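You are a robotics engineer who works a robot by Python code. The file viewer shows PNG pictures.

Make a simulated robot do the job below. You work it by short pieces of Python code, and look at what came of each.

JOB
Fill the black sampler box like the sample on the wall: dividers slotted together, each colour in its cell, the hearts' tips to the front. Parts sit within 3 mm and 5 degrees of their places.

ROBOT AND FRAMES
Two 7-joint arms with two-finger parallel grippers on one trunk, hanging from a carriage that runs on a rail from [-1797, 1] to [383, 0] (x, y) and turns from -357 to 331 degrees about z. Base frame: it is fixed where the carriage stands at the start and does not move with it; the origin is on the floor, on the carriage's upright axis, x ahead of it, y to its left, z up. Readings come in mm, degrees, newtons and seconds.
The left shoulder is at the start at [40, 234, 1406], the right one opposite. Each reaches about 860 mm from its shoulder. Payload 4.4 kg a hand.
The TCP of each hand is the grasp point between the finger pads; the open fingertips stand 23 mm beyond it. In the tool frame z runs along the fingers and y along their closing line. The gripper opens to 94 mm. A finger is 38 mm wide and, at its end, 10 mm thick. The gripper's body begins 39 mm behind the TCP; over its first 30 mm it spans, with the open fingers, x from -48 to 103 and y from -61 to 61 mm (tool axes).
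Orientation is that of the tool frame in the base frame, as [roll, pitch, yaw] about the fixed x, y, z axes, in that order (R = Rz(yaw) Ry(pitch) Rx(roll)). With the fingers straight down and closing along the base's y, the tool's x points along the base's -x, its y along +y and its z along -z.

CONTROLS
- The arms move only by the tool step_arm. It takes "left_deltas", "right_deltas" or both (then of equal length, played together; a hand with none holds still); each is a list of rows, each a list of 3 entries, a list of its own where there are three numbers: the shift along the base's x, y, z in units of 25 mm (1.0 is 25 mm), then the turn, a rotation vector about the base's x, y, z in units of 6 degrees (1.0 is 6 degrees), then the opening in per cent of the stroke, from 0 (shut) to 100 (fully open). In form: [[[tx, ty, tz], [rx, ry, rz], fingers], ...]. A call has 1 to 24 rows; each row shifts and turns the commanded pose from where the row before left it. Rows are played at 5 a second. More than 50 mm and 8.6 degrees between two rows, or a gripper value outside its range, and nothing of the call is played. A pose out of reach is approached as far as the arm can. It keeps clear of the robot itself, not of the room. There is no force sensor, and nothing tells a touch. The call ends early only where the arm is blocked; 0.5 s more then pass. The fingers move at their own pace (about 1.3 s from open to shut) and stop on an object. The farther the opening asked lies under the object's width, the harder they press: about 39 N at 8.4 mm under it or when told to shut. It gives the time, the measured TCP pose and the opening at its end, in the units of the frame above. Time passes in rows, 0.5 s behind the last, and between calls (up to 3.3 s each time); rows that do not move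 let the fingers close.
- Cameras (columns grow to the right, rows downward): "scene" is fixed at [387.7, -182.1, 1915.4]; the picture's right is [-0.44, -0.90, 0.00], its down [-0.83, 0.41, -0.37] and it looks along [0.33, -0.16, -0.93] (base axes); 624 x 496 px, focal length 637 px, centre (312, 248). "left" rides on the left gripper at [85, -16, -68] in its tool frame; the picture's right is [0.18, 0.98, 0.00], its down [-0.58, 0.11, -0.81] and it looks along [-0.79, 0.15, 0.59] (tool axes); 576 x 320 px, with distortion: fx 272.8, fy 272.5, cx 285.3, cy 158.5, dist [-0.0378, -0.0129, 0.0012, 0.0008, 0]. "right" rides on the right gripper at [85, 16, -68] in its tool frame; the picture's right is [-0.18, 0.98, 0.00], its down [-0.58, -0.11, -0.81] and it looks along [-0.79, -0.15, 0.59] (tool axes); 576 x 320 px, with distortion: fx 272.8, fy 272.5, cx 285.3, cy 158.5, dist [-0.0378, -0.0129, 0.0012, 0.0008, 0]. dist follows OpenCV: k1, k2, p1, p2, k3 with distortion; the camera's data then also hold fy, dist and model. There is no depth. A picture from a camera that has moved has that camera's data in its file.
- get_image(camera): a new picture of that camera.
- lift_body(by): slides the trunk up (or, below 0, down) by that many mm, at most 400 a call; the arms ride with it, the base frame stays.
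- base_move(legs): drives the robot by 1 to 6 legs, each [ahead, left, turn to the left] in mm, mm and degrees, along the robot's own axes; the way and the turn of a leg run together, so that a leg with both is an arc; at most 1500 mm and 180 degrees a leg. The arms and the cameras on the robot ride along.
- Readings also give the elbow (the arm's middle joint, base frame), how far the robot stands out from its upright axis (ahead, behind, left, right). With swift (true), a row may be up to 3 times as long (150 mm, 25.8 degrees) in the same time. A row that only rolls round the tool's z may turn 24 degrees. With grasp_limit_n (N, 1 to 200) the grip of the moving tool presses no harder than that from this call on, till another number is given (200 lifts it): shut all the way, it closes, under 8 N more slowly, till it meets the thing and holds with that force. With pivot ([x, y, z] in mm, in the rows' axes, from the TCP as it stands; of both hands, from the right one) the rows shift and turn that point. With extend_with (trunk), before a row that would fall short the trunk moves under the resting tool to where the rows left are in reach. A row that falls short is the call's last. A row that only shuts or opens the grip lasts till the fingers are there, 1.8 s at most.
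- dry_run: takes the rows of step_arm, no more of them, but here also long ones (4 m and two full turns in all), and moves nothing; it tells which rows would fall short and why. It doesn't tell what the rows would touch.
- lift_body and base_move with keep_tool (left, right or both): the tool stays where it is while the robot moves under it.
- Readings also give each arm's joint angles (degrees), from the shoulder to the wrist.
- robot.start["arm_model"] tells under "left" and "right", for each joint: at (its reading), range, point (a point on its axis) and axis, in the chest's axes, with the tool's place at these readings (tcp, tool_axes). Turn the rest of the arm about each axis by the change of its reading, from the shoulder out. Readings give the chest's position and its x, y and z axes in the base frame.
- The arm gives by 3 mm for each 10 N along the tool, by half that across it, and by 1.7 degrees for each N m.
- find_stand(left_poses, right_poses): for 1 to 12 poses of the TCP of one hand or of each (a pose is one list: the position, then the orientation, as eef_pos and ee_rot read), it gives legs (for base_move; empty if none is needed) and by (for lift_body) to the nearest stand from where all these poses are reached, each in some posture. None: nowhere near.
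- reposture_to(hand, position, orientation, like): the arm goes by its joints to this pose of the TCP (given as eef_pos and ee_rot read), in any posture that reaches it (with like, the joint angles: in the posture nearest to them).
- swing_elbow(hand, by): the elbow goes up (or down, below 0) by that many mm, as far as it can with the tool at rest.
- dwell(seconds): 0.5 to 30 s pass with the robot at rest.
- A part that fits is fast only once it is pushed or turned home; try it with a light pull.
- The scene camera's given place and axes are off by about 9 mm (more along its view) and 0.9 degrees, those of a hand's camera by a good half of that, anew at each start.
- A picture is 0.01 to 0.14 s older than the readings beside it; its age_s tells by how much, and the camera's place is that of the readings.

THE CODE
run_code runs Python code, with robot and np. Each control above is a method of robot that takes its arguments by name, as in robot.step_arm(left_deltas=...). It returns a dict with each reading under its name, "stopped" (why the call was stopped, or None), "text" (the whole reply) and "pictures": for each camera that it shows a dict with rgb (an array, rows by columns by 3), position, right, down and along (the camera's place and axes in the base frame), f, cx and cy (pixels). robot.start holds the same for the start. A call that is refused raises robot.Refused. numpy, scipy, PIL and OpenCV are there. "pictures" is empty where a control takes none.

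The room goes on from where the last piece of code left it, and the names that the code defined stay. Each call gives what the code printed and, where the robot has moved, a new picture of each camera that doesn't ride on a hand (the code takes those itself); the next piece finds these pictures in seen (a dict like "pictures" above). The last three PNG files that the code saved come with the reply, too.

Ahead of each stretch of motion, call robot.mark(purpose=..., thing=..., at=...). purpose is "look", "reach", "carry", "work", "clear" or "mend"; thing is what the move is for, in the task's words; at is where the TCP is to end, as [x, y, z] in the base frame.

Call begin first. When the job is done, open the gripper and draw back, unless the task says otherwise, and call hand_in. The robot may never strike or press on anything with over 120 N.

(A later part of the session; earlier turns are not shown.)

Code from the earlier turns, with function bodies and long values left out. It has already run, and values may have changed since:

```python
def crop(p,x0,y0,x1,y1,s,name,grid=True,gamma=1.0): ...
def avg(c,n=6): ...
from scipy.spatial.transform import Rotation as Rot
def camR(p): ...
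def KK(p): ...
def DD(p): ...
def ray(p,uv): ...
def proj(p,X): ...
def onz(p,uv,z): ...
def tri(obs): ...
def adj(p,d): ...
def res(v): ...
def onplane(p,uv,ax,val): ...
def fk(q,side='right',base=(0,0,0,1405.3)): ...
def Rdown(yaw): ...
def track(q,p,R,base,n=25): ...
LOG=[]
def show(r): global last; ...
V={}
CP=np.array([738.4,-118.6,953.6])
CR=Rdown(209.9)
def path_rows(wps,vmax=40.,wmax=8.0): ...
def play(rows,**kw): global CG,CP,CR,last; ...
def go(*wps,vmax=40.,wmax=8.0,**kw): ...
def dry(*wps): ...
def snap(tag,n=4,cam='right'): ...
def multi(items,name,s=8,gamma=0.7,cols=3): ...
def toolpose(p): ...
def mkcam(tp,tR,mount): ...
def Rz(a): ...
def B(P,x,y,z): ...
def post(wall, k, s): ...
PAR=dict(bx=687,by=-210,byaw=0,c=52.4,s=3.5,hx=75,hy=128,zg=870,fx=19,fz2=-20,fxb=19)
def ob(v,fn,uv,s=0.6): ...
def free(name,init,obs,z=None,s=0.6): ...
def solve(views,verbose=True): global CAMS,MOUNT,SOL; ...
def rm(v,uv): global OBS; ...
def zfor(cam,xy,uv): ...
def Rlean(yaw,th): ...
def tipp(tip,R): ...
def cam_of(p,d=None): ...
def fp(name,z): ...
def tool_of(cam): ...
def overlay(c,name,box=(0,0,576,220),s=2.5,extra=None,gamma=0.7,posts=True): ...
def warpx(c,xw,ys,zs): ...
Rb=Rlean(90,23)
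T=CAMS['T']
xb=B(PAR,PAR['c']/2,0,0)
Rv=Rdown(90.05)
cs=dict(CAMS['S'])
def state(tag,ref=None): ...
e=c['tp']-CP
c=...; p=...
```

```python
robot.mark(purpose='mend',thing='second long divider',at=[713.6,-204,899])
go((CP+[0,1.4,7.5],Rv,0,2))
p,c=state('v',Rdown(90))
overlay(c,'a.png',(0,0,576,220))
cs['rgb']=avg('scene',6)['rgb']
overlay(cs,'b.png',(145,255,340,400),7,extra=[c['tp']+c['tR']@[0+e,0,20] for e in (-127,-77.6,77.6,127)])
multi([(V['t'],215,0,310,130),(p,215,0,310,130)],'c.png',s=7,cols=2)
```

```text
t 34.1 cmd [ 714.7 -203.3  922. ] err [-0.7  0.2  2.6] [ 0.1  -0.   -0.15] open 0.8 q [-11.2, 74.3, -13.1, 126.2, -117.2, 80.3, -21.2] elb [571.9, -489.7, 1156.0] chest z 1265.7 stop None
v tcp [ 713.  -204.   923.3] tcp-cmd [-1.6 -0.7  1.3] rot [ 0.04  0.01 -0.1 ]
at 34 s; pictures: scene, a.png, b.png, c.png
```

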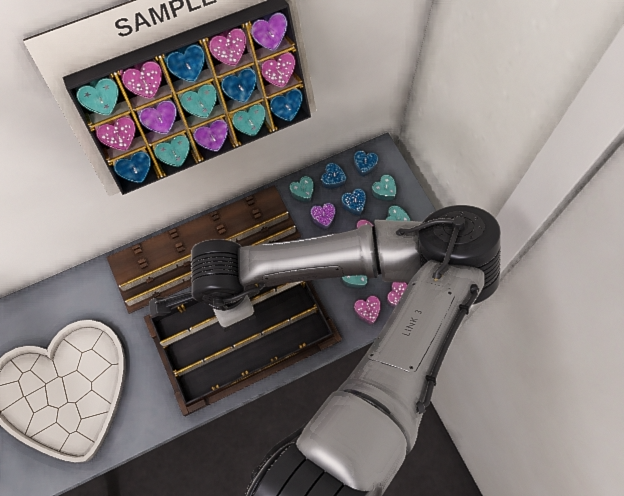

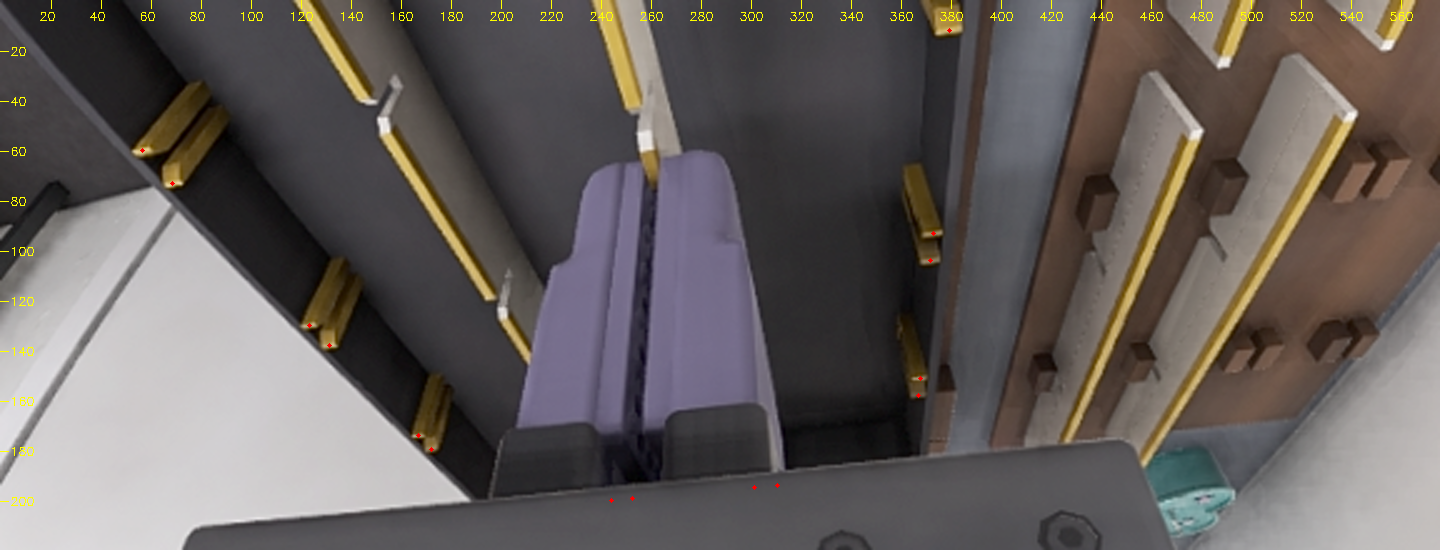

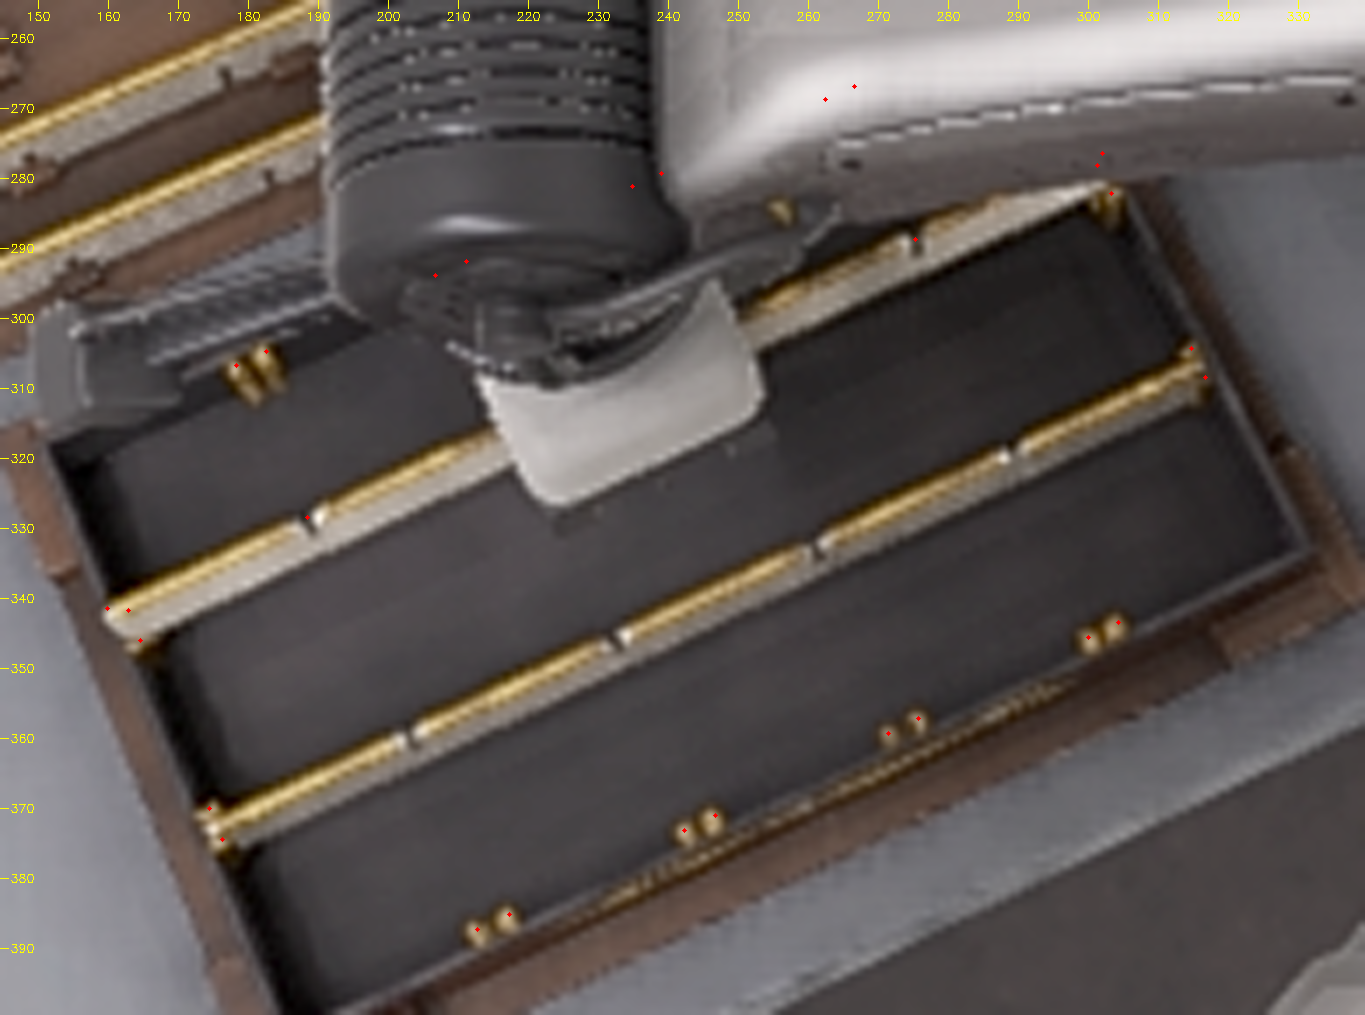

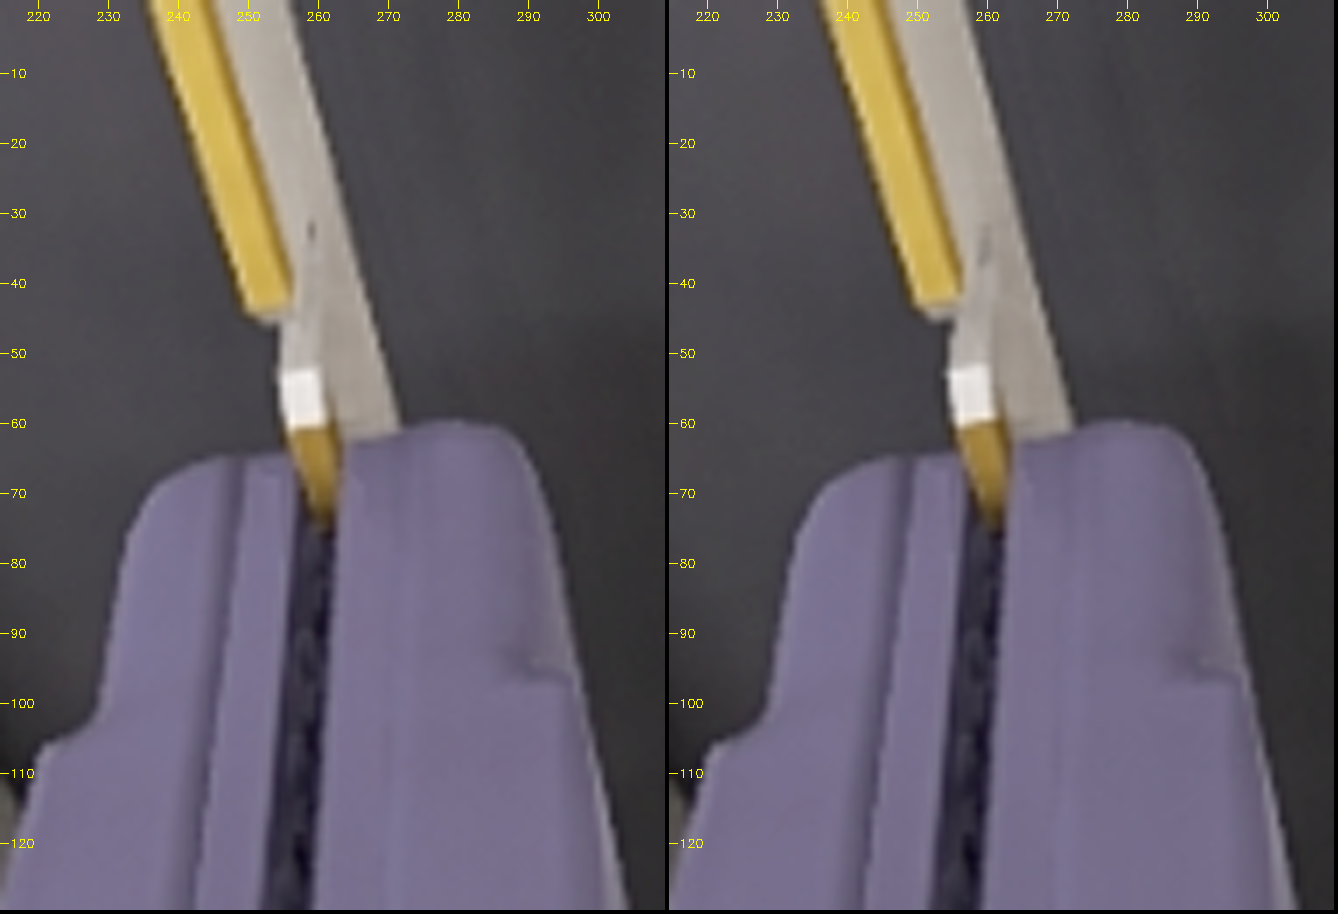

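```python
robot.mark(purpose='carry',thing='second long divider',at=[713.6,-204,899])
Rw=Rot.from_euler('x',0.5,degrees=True).as_matrix()@Rv
go((CP+[0.2,0,-8],Rw,0,3))
p,c=state('w',Rdown(90))
e=c['tp']-CP; er=LOG[-1][3]
if abs(e[2])<2.2 and abs(er[0])<0.4:
    go((np.r_[CP[:2],904],Rw,0,2),(np.r_[CP[:2],898.8],Rw,0,2))
    p,c=state('x',Rdown(90))
overlay(c,'a.png',(0,0,576,220))
cs['rgb']=avg('scene',6)['rgb']
overlay(cs,'b.png',(145,255,340,400),7,extra=[c['tp']+c['tR']@[0+e,0,20] for e in (-127,-77.6,77.6,127)])
multi([(V['v'],215,0,310,130),(p,215,0,310,130)],'c.png',s=7,cols=2)
```

```text
t 35.0 cmd [ 714.9 -203.3  914. ] err [-0.3 -0.5  0.7] [ 0.1  -0.1  -0.05] open 0.8 q [-11.7, 73.8, -13.5, 125.5, -118.1, 79.0, -21.7] elb [571.9, -489.6, 1150.5] chest z 1265.8 stop None
w tcp [ 713.6 -203.4  914.7] tcp-cmd [-1.3 -0.2  0.7] rot [ 0.61 -0.11 -0.02]
t 36.1 cmd [ 714.9 -203.3  898.8] err [-1.8 -0.3  3.4] [ 0.6   0.   -0.05] open 0.6 q [-11.8, 72.2, -14.7, 124.0, -119.7, 77.9, -22.7] elb [568.5, -488.2, 1142.7] chest z 1265.8 stop None
x tcp [ 713.1 -204.6  901.6] tcp-cmd [-1.8 -1.3  2.8] rot [ 1.1  -0.09  0.01]
at 36 s; pictures: scene, a.png, b.png, c.png
```

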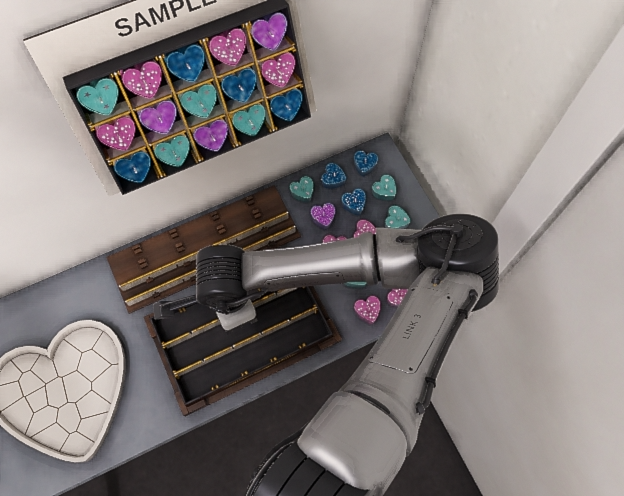

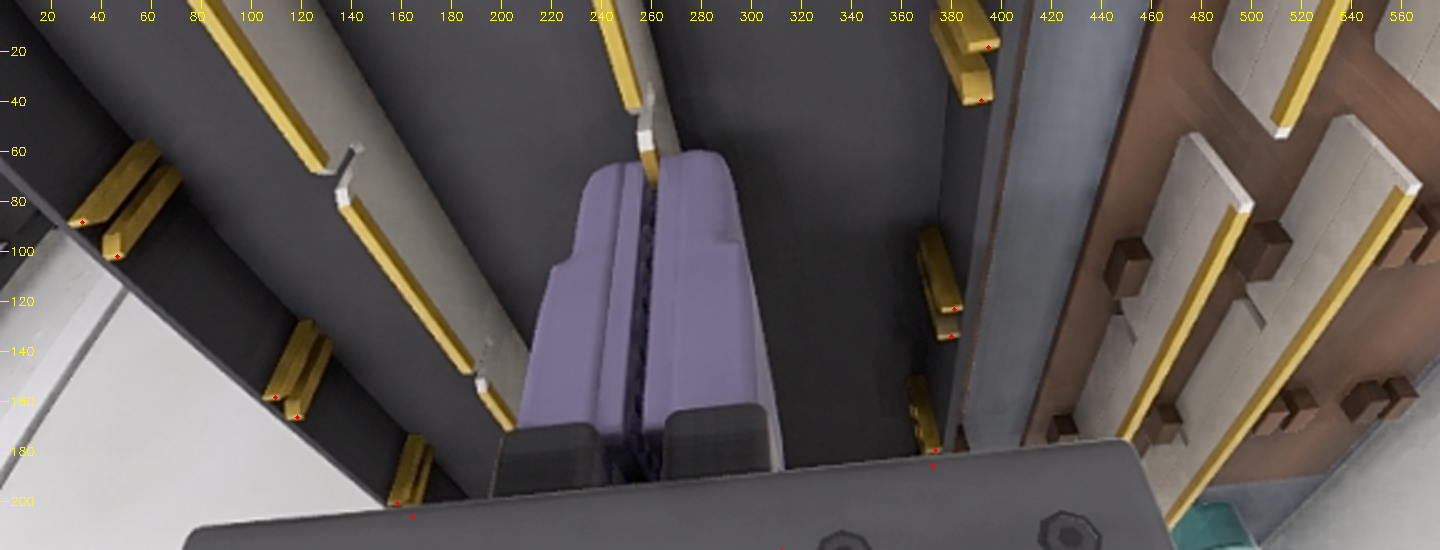

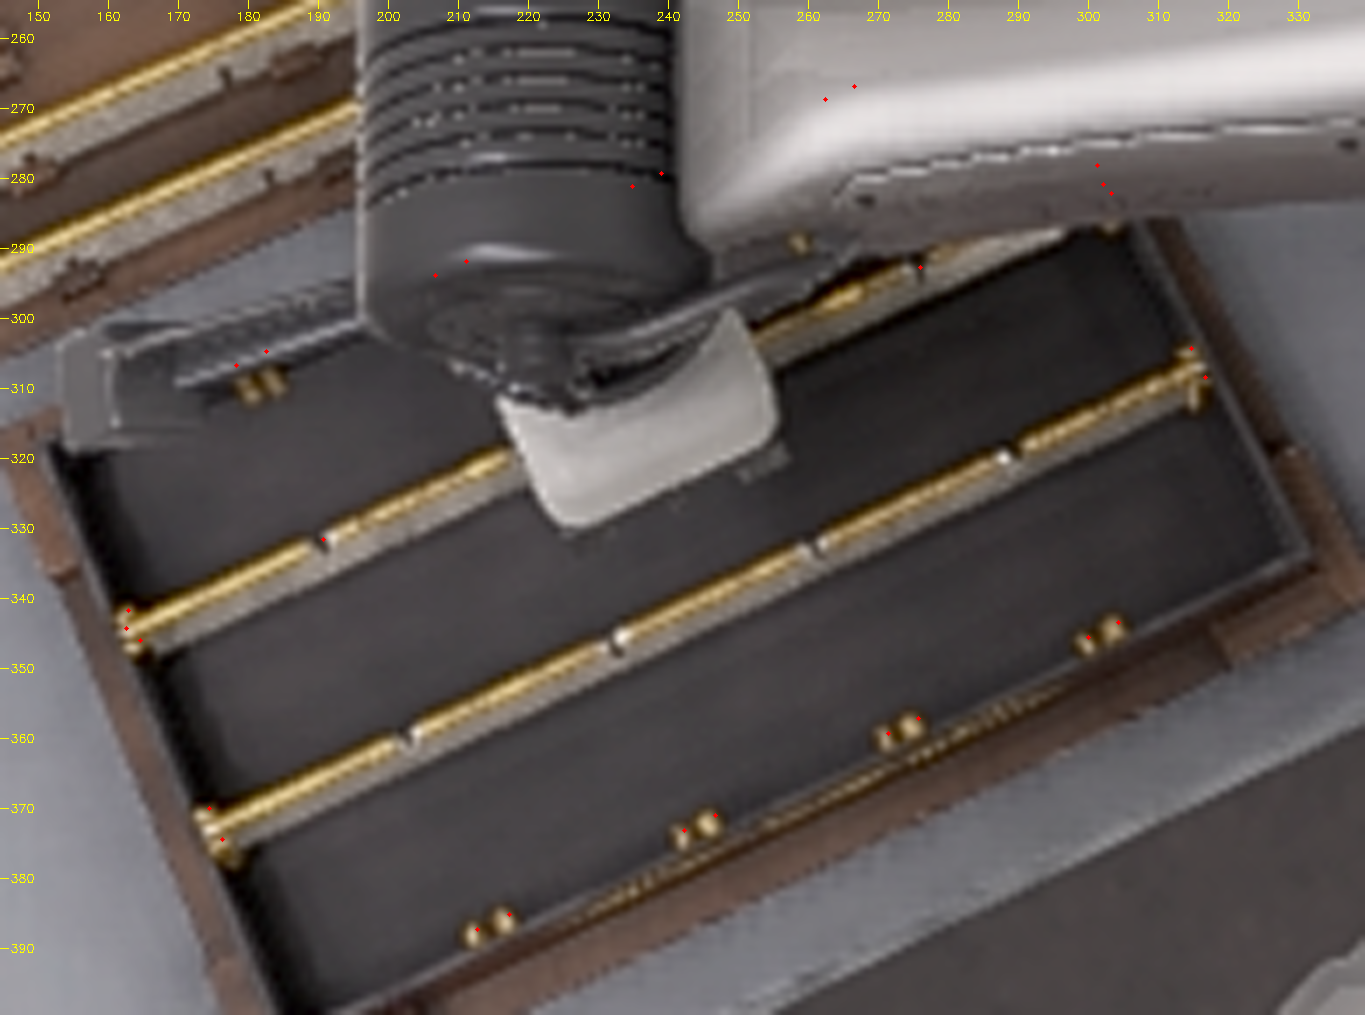

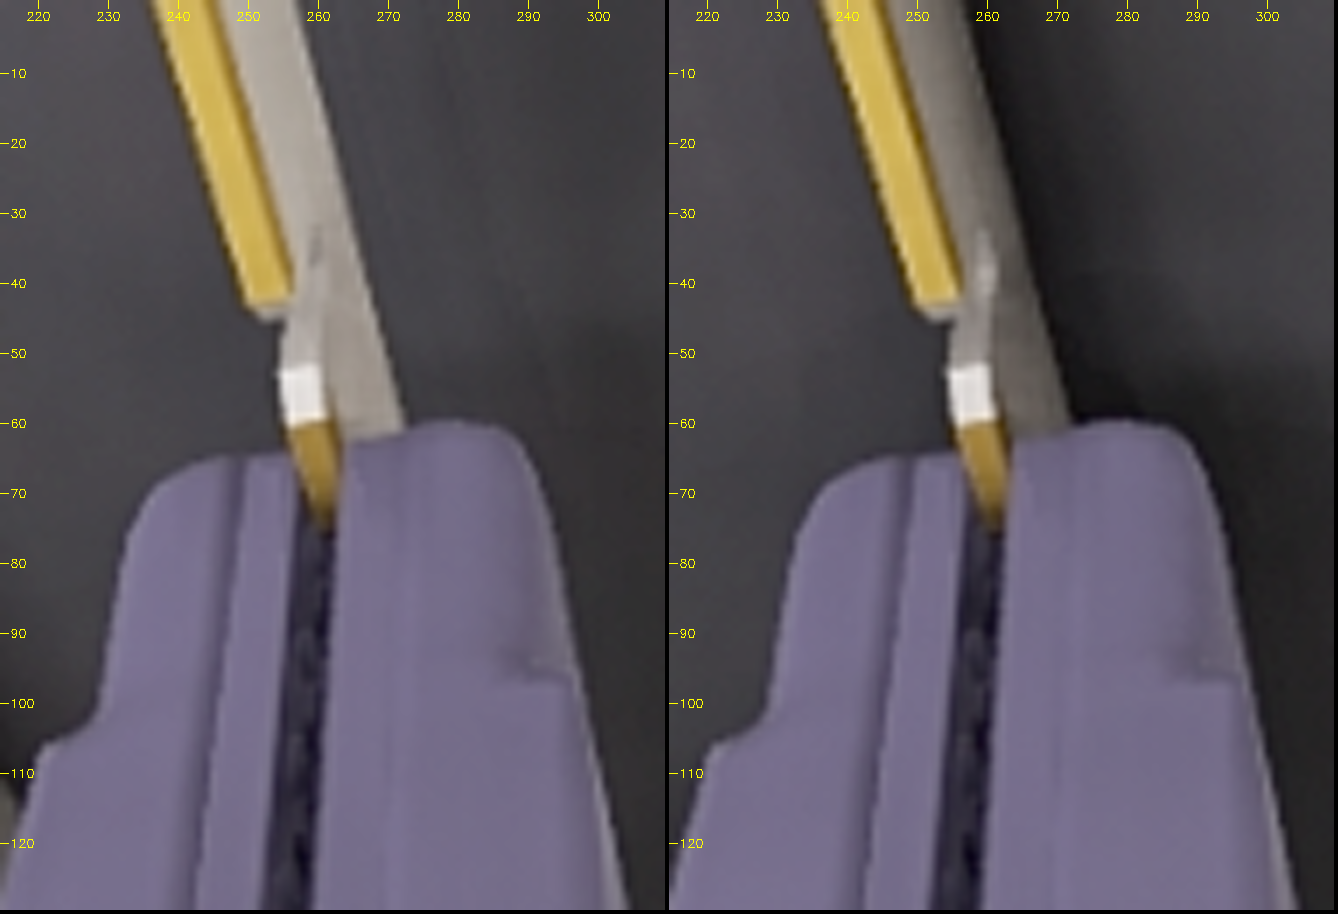

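```python
def vline(obs):
    A=[];b=[]
    for cam,uvs in obs:
        for d in ray(cam,uvs):
            n=np.array([-d[1],d[0]]); n/=np.linalg.norm(n); A.append(n); b.append(n@cam['position'][:2])
    x=np.linalg.lstsq(np.array(A),np.array(b),rcond=None)[0]; return x,np.array(A)@x-b
print('frame far edge',vline([(CAMS['S'],[(471,255),(560,123),(620,33)]),(CAMS['i'],[(72,72),(2,175)])]))
print('frame near edge',vline([(CAMS['S'],[(416,375),(500,273),(620,137)]),(CAMS['i'],[(88,63),(2,205)])]))
print('door edge',vline([(CAMS['S'],[(419,376),(500,278),(620,146)]),(CAMS['i'],[(91,63),(2,210)])]))
SD={'FL':np.array([812.2,-122.8]),'BL':np.array([842.0,-122.75]),'FR':np.array([812.0,-288.2]),'BR':np.array([841.9,-288.2])}
Rv=Rdown(90.0)
robot.mark(purpose='clear',thing='second long divider',at=list(CP+[0,0,24]))
go((CP+[-0.5,0,2],Rw,15,1),(CP+[-0.5,0,2],Rw,15,1),(CP+[0,0,24],Rv,15,1))
robot.mark(purpose='reach',thing='short divider',at=[812.2,-122.8,889])
go(((806,-128,920),Rv,15),((813,-122.8,908),Rv,15,2))
p,c=state('s1a',Rdown(90)); overlay(c,'a.png',(0,0,576,320),extra=[fp(k,'zs')(PAR) for k in ('sFL_r','sBL_r','sFR_l','sBR_l')])
```

```text
frame far edge (array([ 428.21, -251.99]), array([-0.18,  0.08,  0.1 , -0.34,  0.33]))
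frame near edge (array([ 423.43, -264.66]), array([ 0.13, -0.47,  0.36,  1.27, -1.28]))
door edge (array([ 423.13, -267.19]), array([ 0.47, -0.72,  0.26,  0.9 , -0.91]))
t 37.2 cmd [ 714.9 -203.3  922.8] err [-2.8 -0.1  1. ] [-0.  -0.1 -0.1] open 14.6 q [-11.5, 73.9, -12.6, 126.3, -117.6, 80.7, -21.3] elb [571.5, -490.8, 1152.0] chest z 1265.5 stop None
t 38.6 cmd [ 813.  -122.8  908. ] err [-0.1  2.2  2.3] [-0.1  0.   0. ] open 14.6 q [19.5, 53.9, -27.5, 105.9, -123.5, 95.8, -31.1] elb [621.1, -385.9, 1054.6] chest z 1266.2 stop None
s1a tcp [ 811.8 -121.2  910.1] tcp-cmd [-1.2  1.6  2.1] rot [-0.08 -0.04  0.01]
at 39 s; pictures: scene, a.png
```

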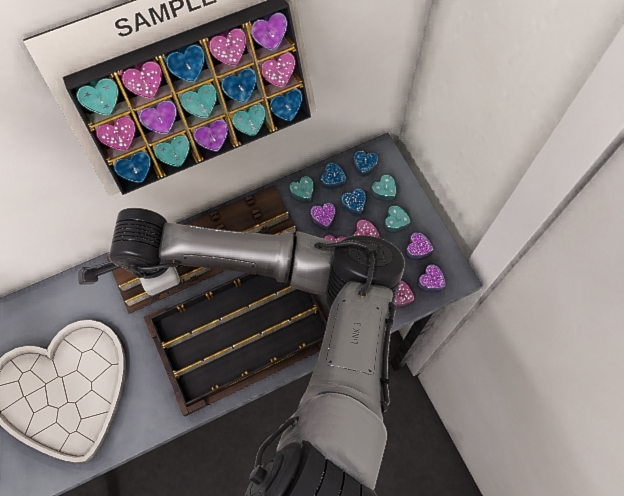

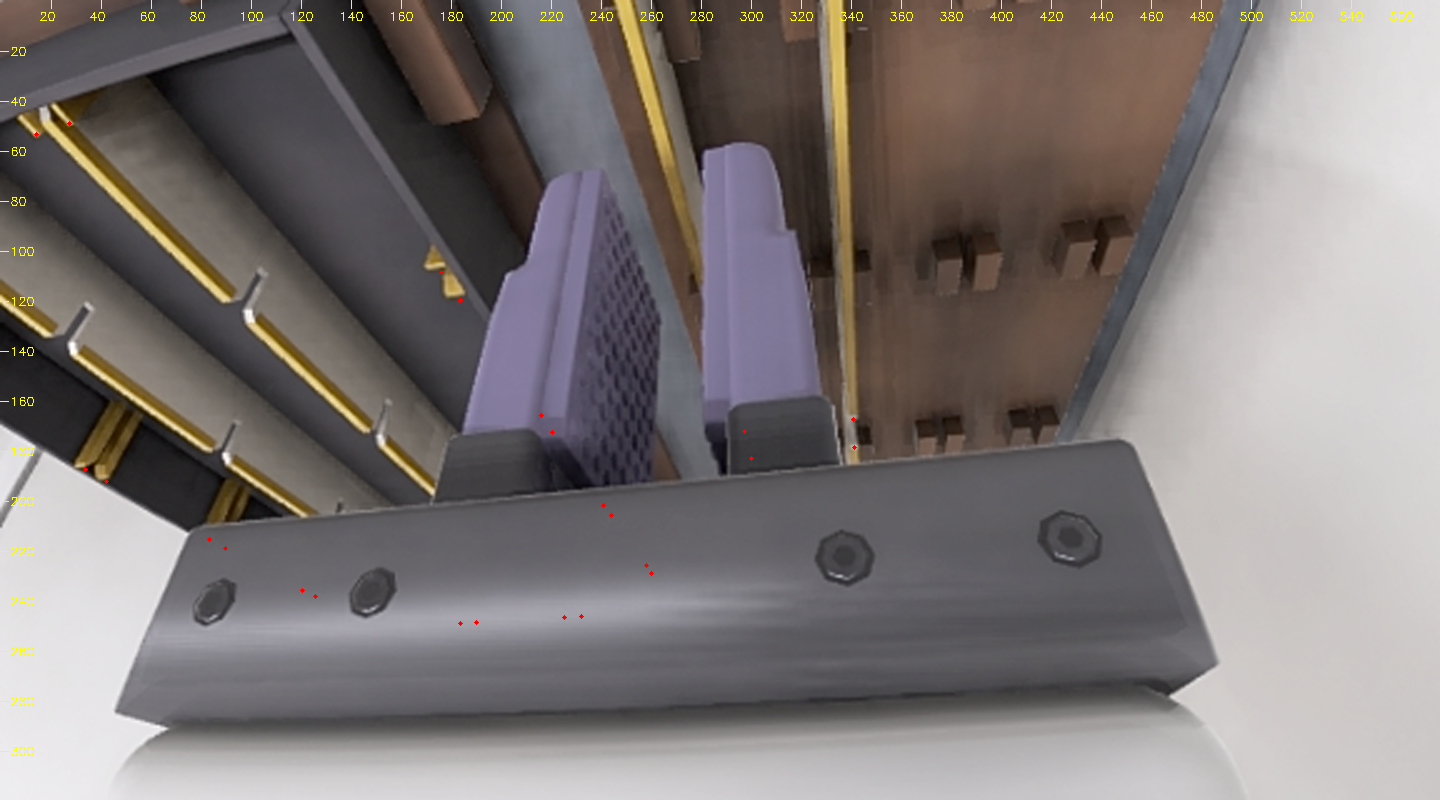

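```python
go(((813.1,-122.8,888.5),Rv,15,3),((813.1,-122.8,888.5),Rv,0,1))
p,c=state('s1b',Rdown(90)); overlay(c,'a.png',(0,0,576,320),extra=[fp(k,'zs')(PAR) for k in ('sFL_r','sBL_r','sFR_l','sBR_l')])
multi([(p,215,0,310,130),(V['s1a'],0,25,120,145)],'b.png',s=7,cols=2)
multi([(V['s1a'],0,110,120,220),(V['s1a'],130,90,200,190),(V['s1a'],325,150,360,190)],'c.png',s=7,cols=2)
```

```text
t 40.3 cmd [ 813.1 -122.8  888.5] err [-0.1  0.7  1. ] [-0.1  0.  -0.1] open 0.7 q [18.0, 52.6, -27.4, 104.0, -125.5, 94.0, -32.3] elb [615.9, -382.4, 1045.2] chest z 1265.3 stop None
s1b tcp [ 812.3 -122.2  889.8] tcp-cmd [-0.8  0.6  1.3] rot [-0.04  0.   -0.1 ]
at 40 s; pictures: scene, a.png, b.png, c.png
```

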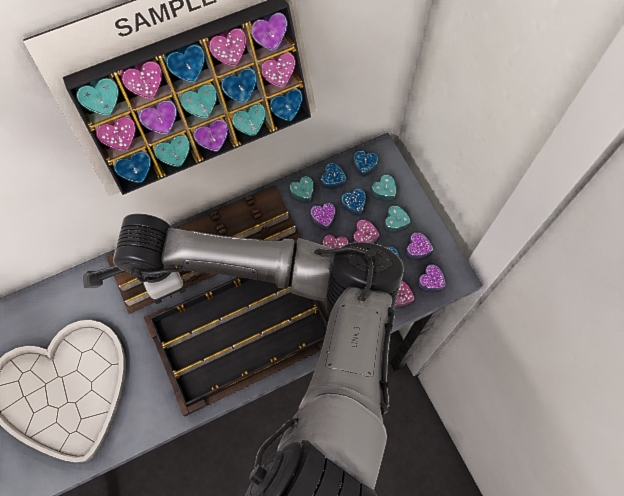

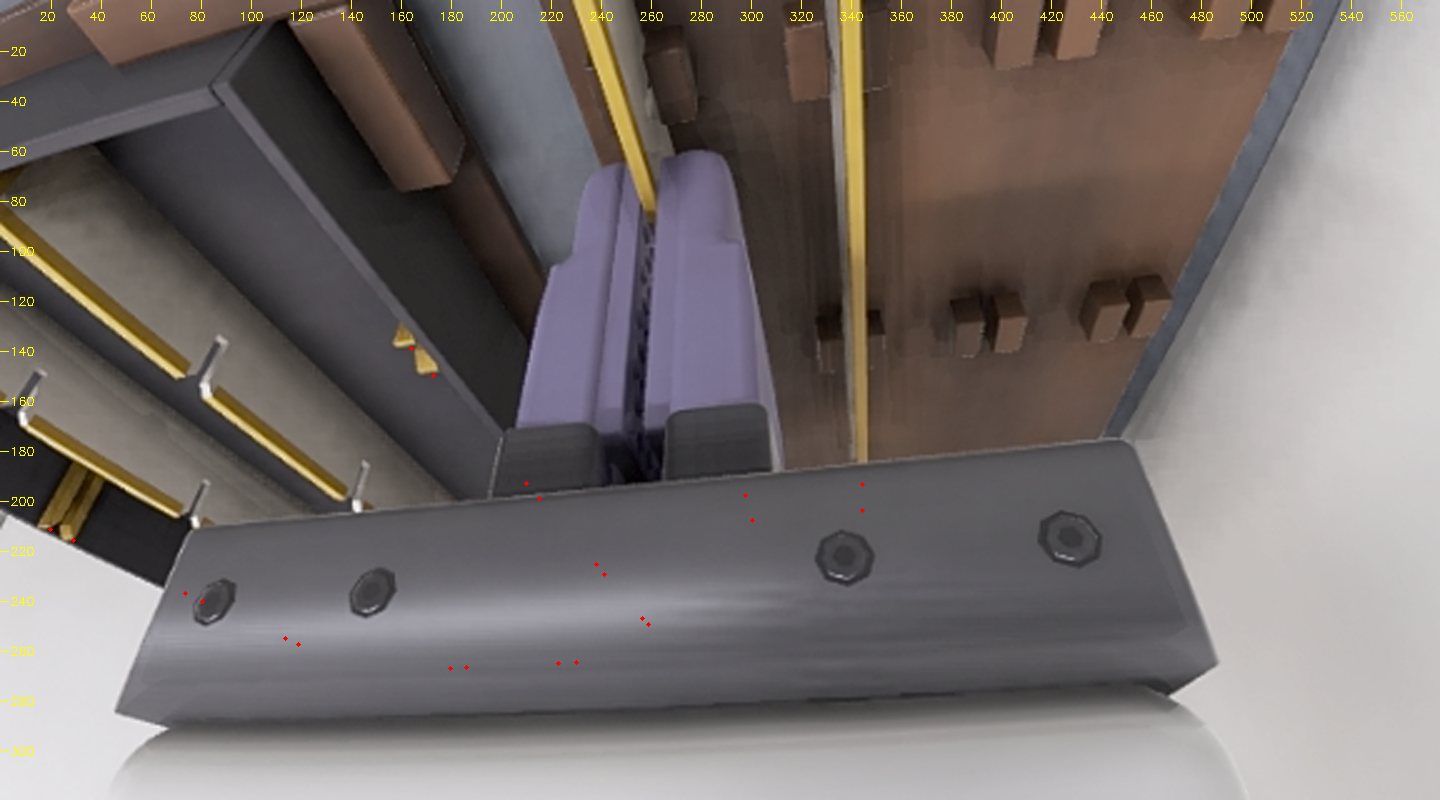

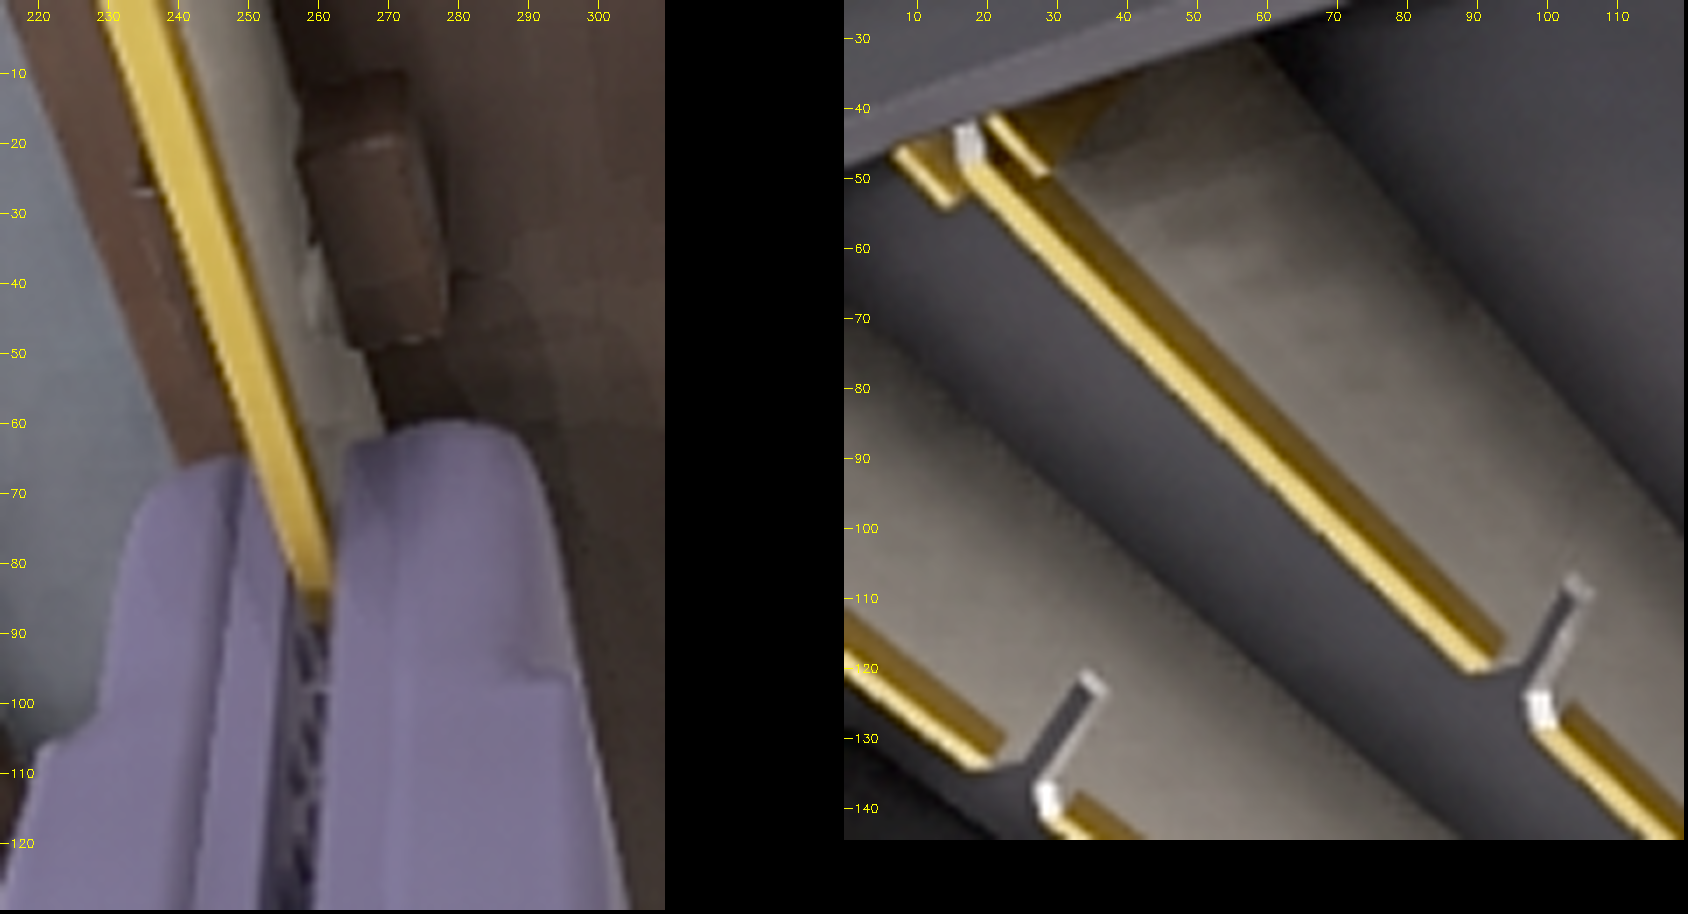

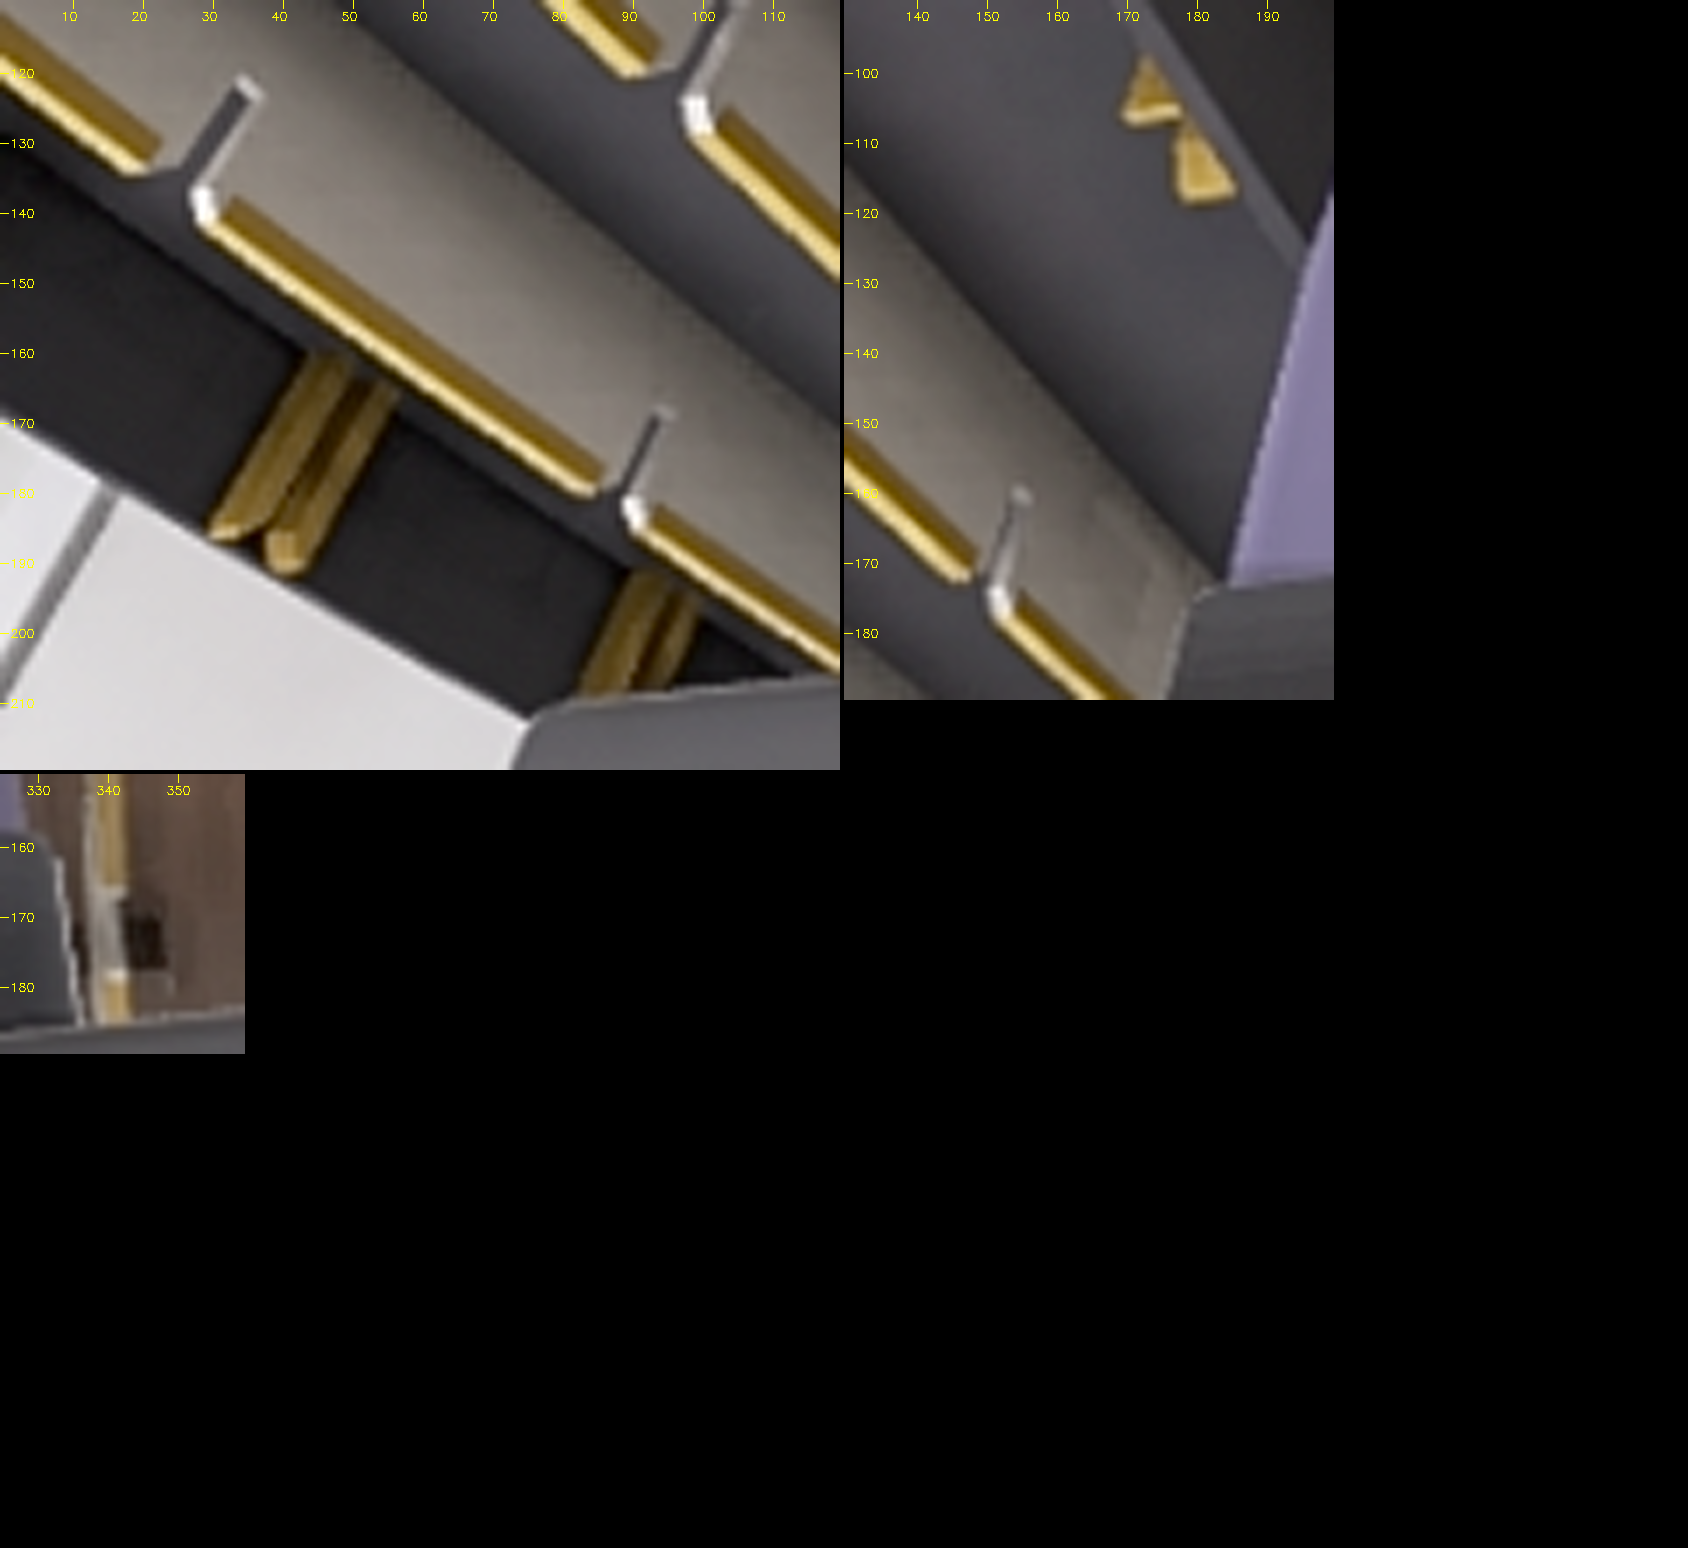

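```python
Rs=Rdown(180.0)
robot.mark(purpose='carry',thing='short divider',at=[687,-126.6,893])
go((CP+[0,0,14],Rv,0,2),(CP+[-4,0,42],Rv,0,1),((700,-126.5,934),Rdown(176),0),((687.5,-126.6,924),Rs,0,3))
p,c=state('s1c',Rdown(180)); 
def slots(P=None):
    P=P or PAR
    return [B(P,sx*P['c']/2,(2.5-k)*P['c'],881.4) for sx in (-1,1) for k in (1,2,3,4)]
overlay(c,'a.png',(0,0,576,320),extra=slots())
multi([(p,200,0,330,130)],'b.png',s=9,cols=1)
```

```text
t 43.9 cmd [ 687.5 -126.6  924. ] err [-0.6  1.3  1. ] [-0.2  0.2  0. ] open 0.8 q [15.1, 67.0, -39.4, 129.9, -121.3, 88.0, -98.8] elb [609.1, -444.3, 1113.8] chest z 1267.3 stop None
s1c tcp [ 686.  -125.6  924.7] tcp-cmd [-1.5  1.   0.7] rot [-0.1   0.21  0.  ]
at 44 s; pictures: scene, a.png, b.png
```

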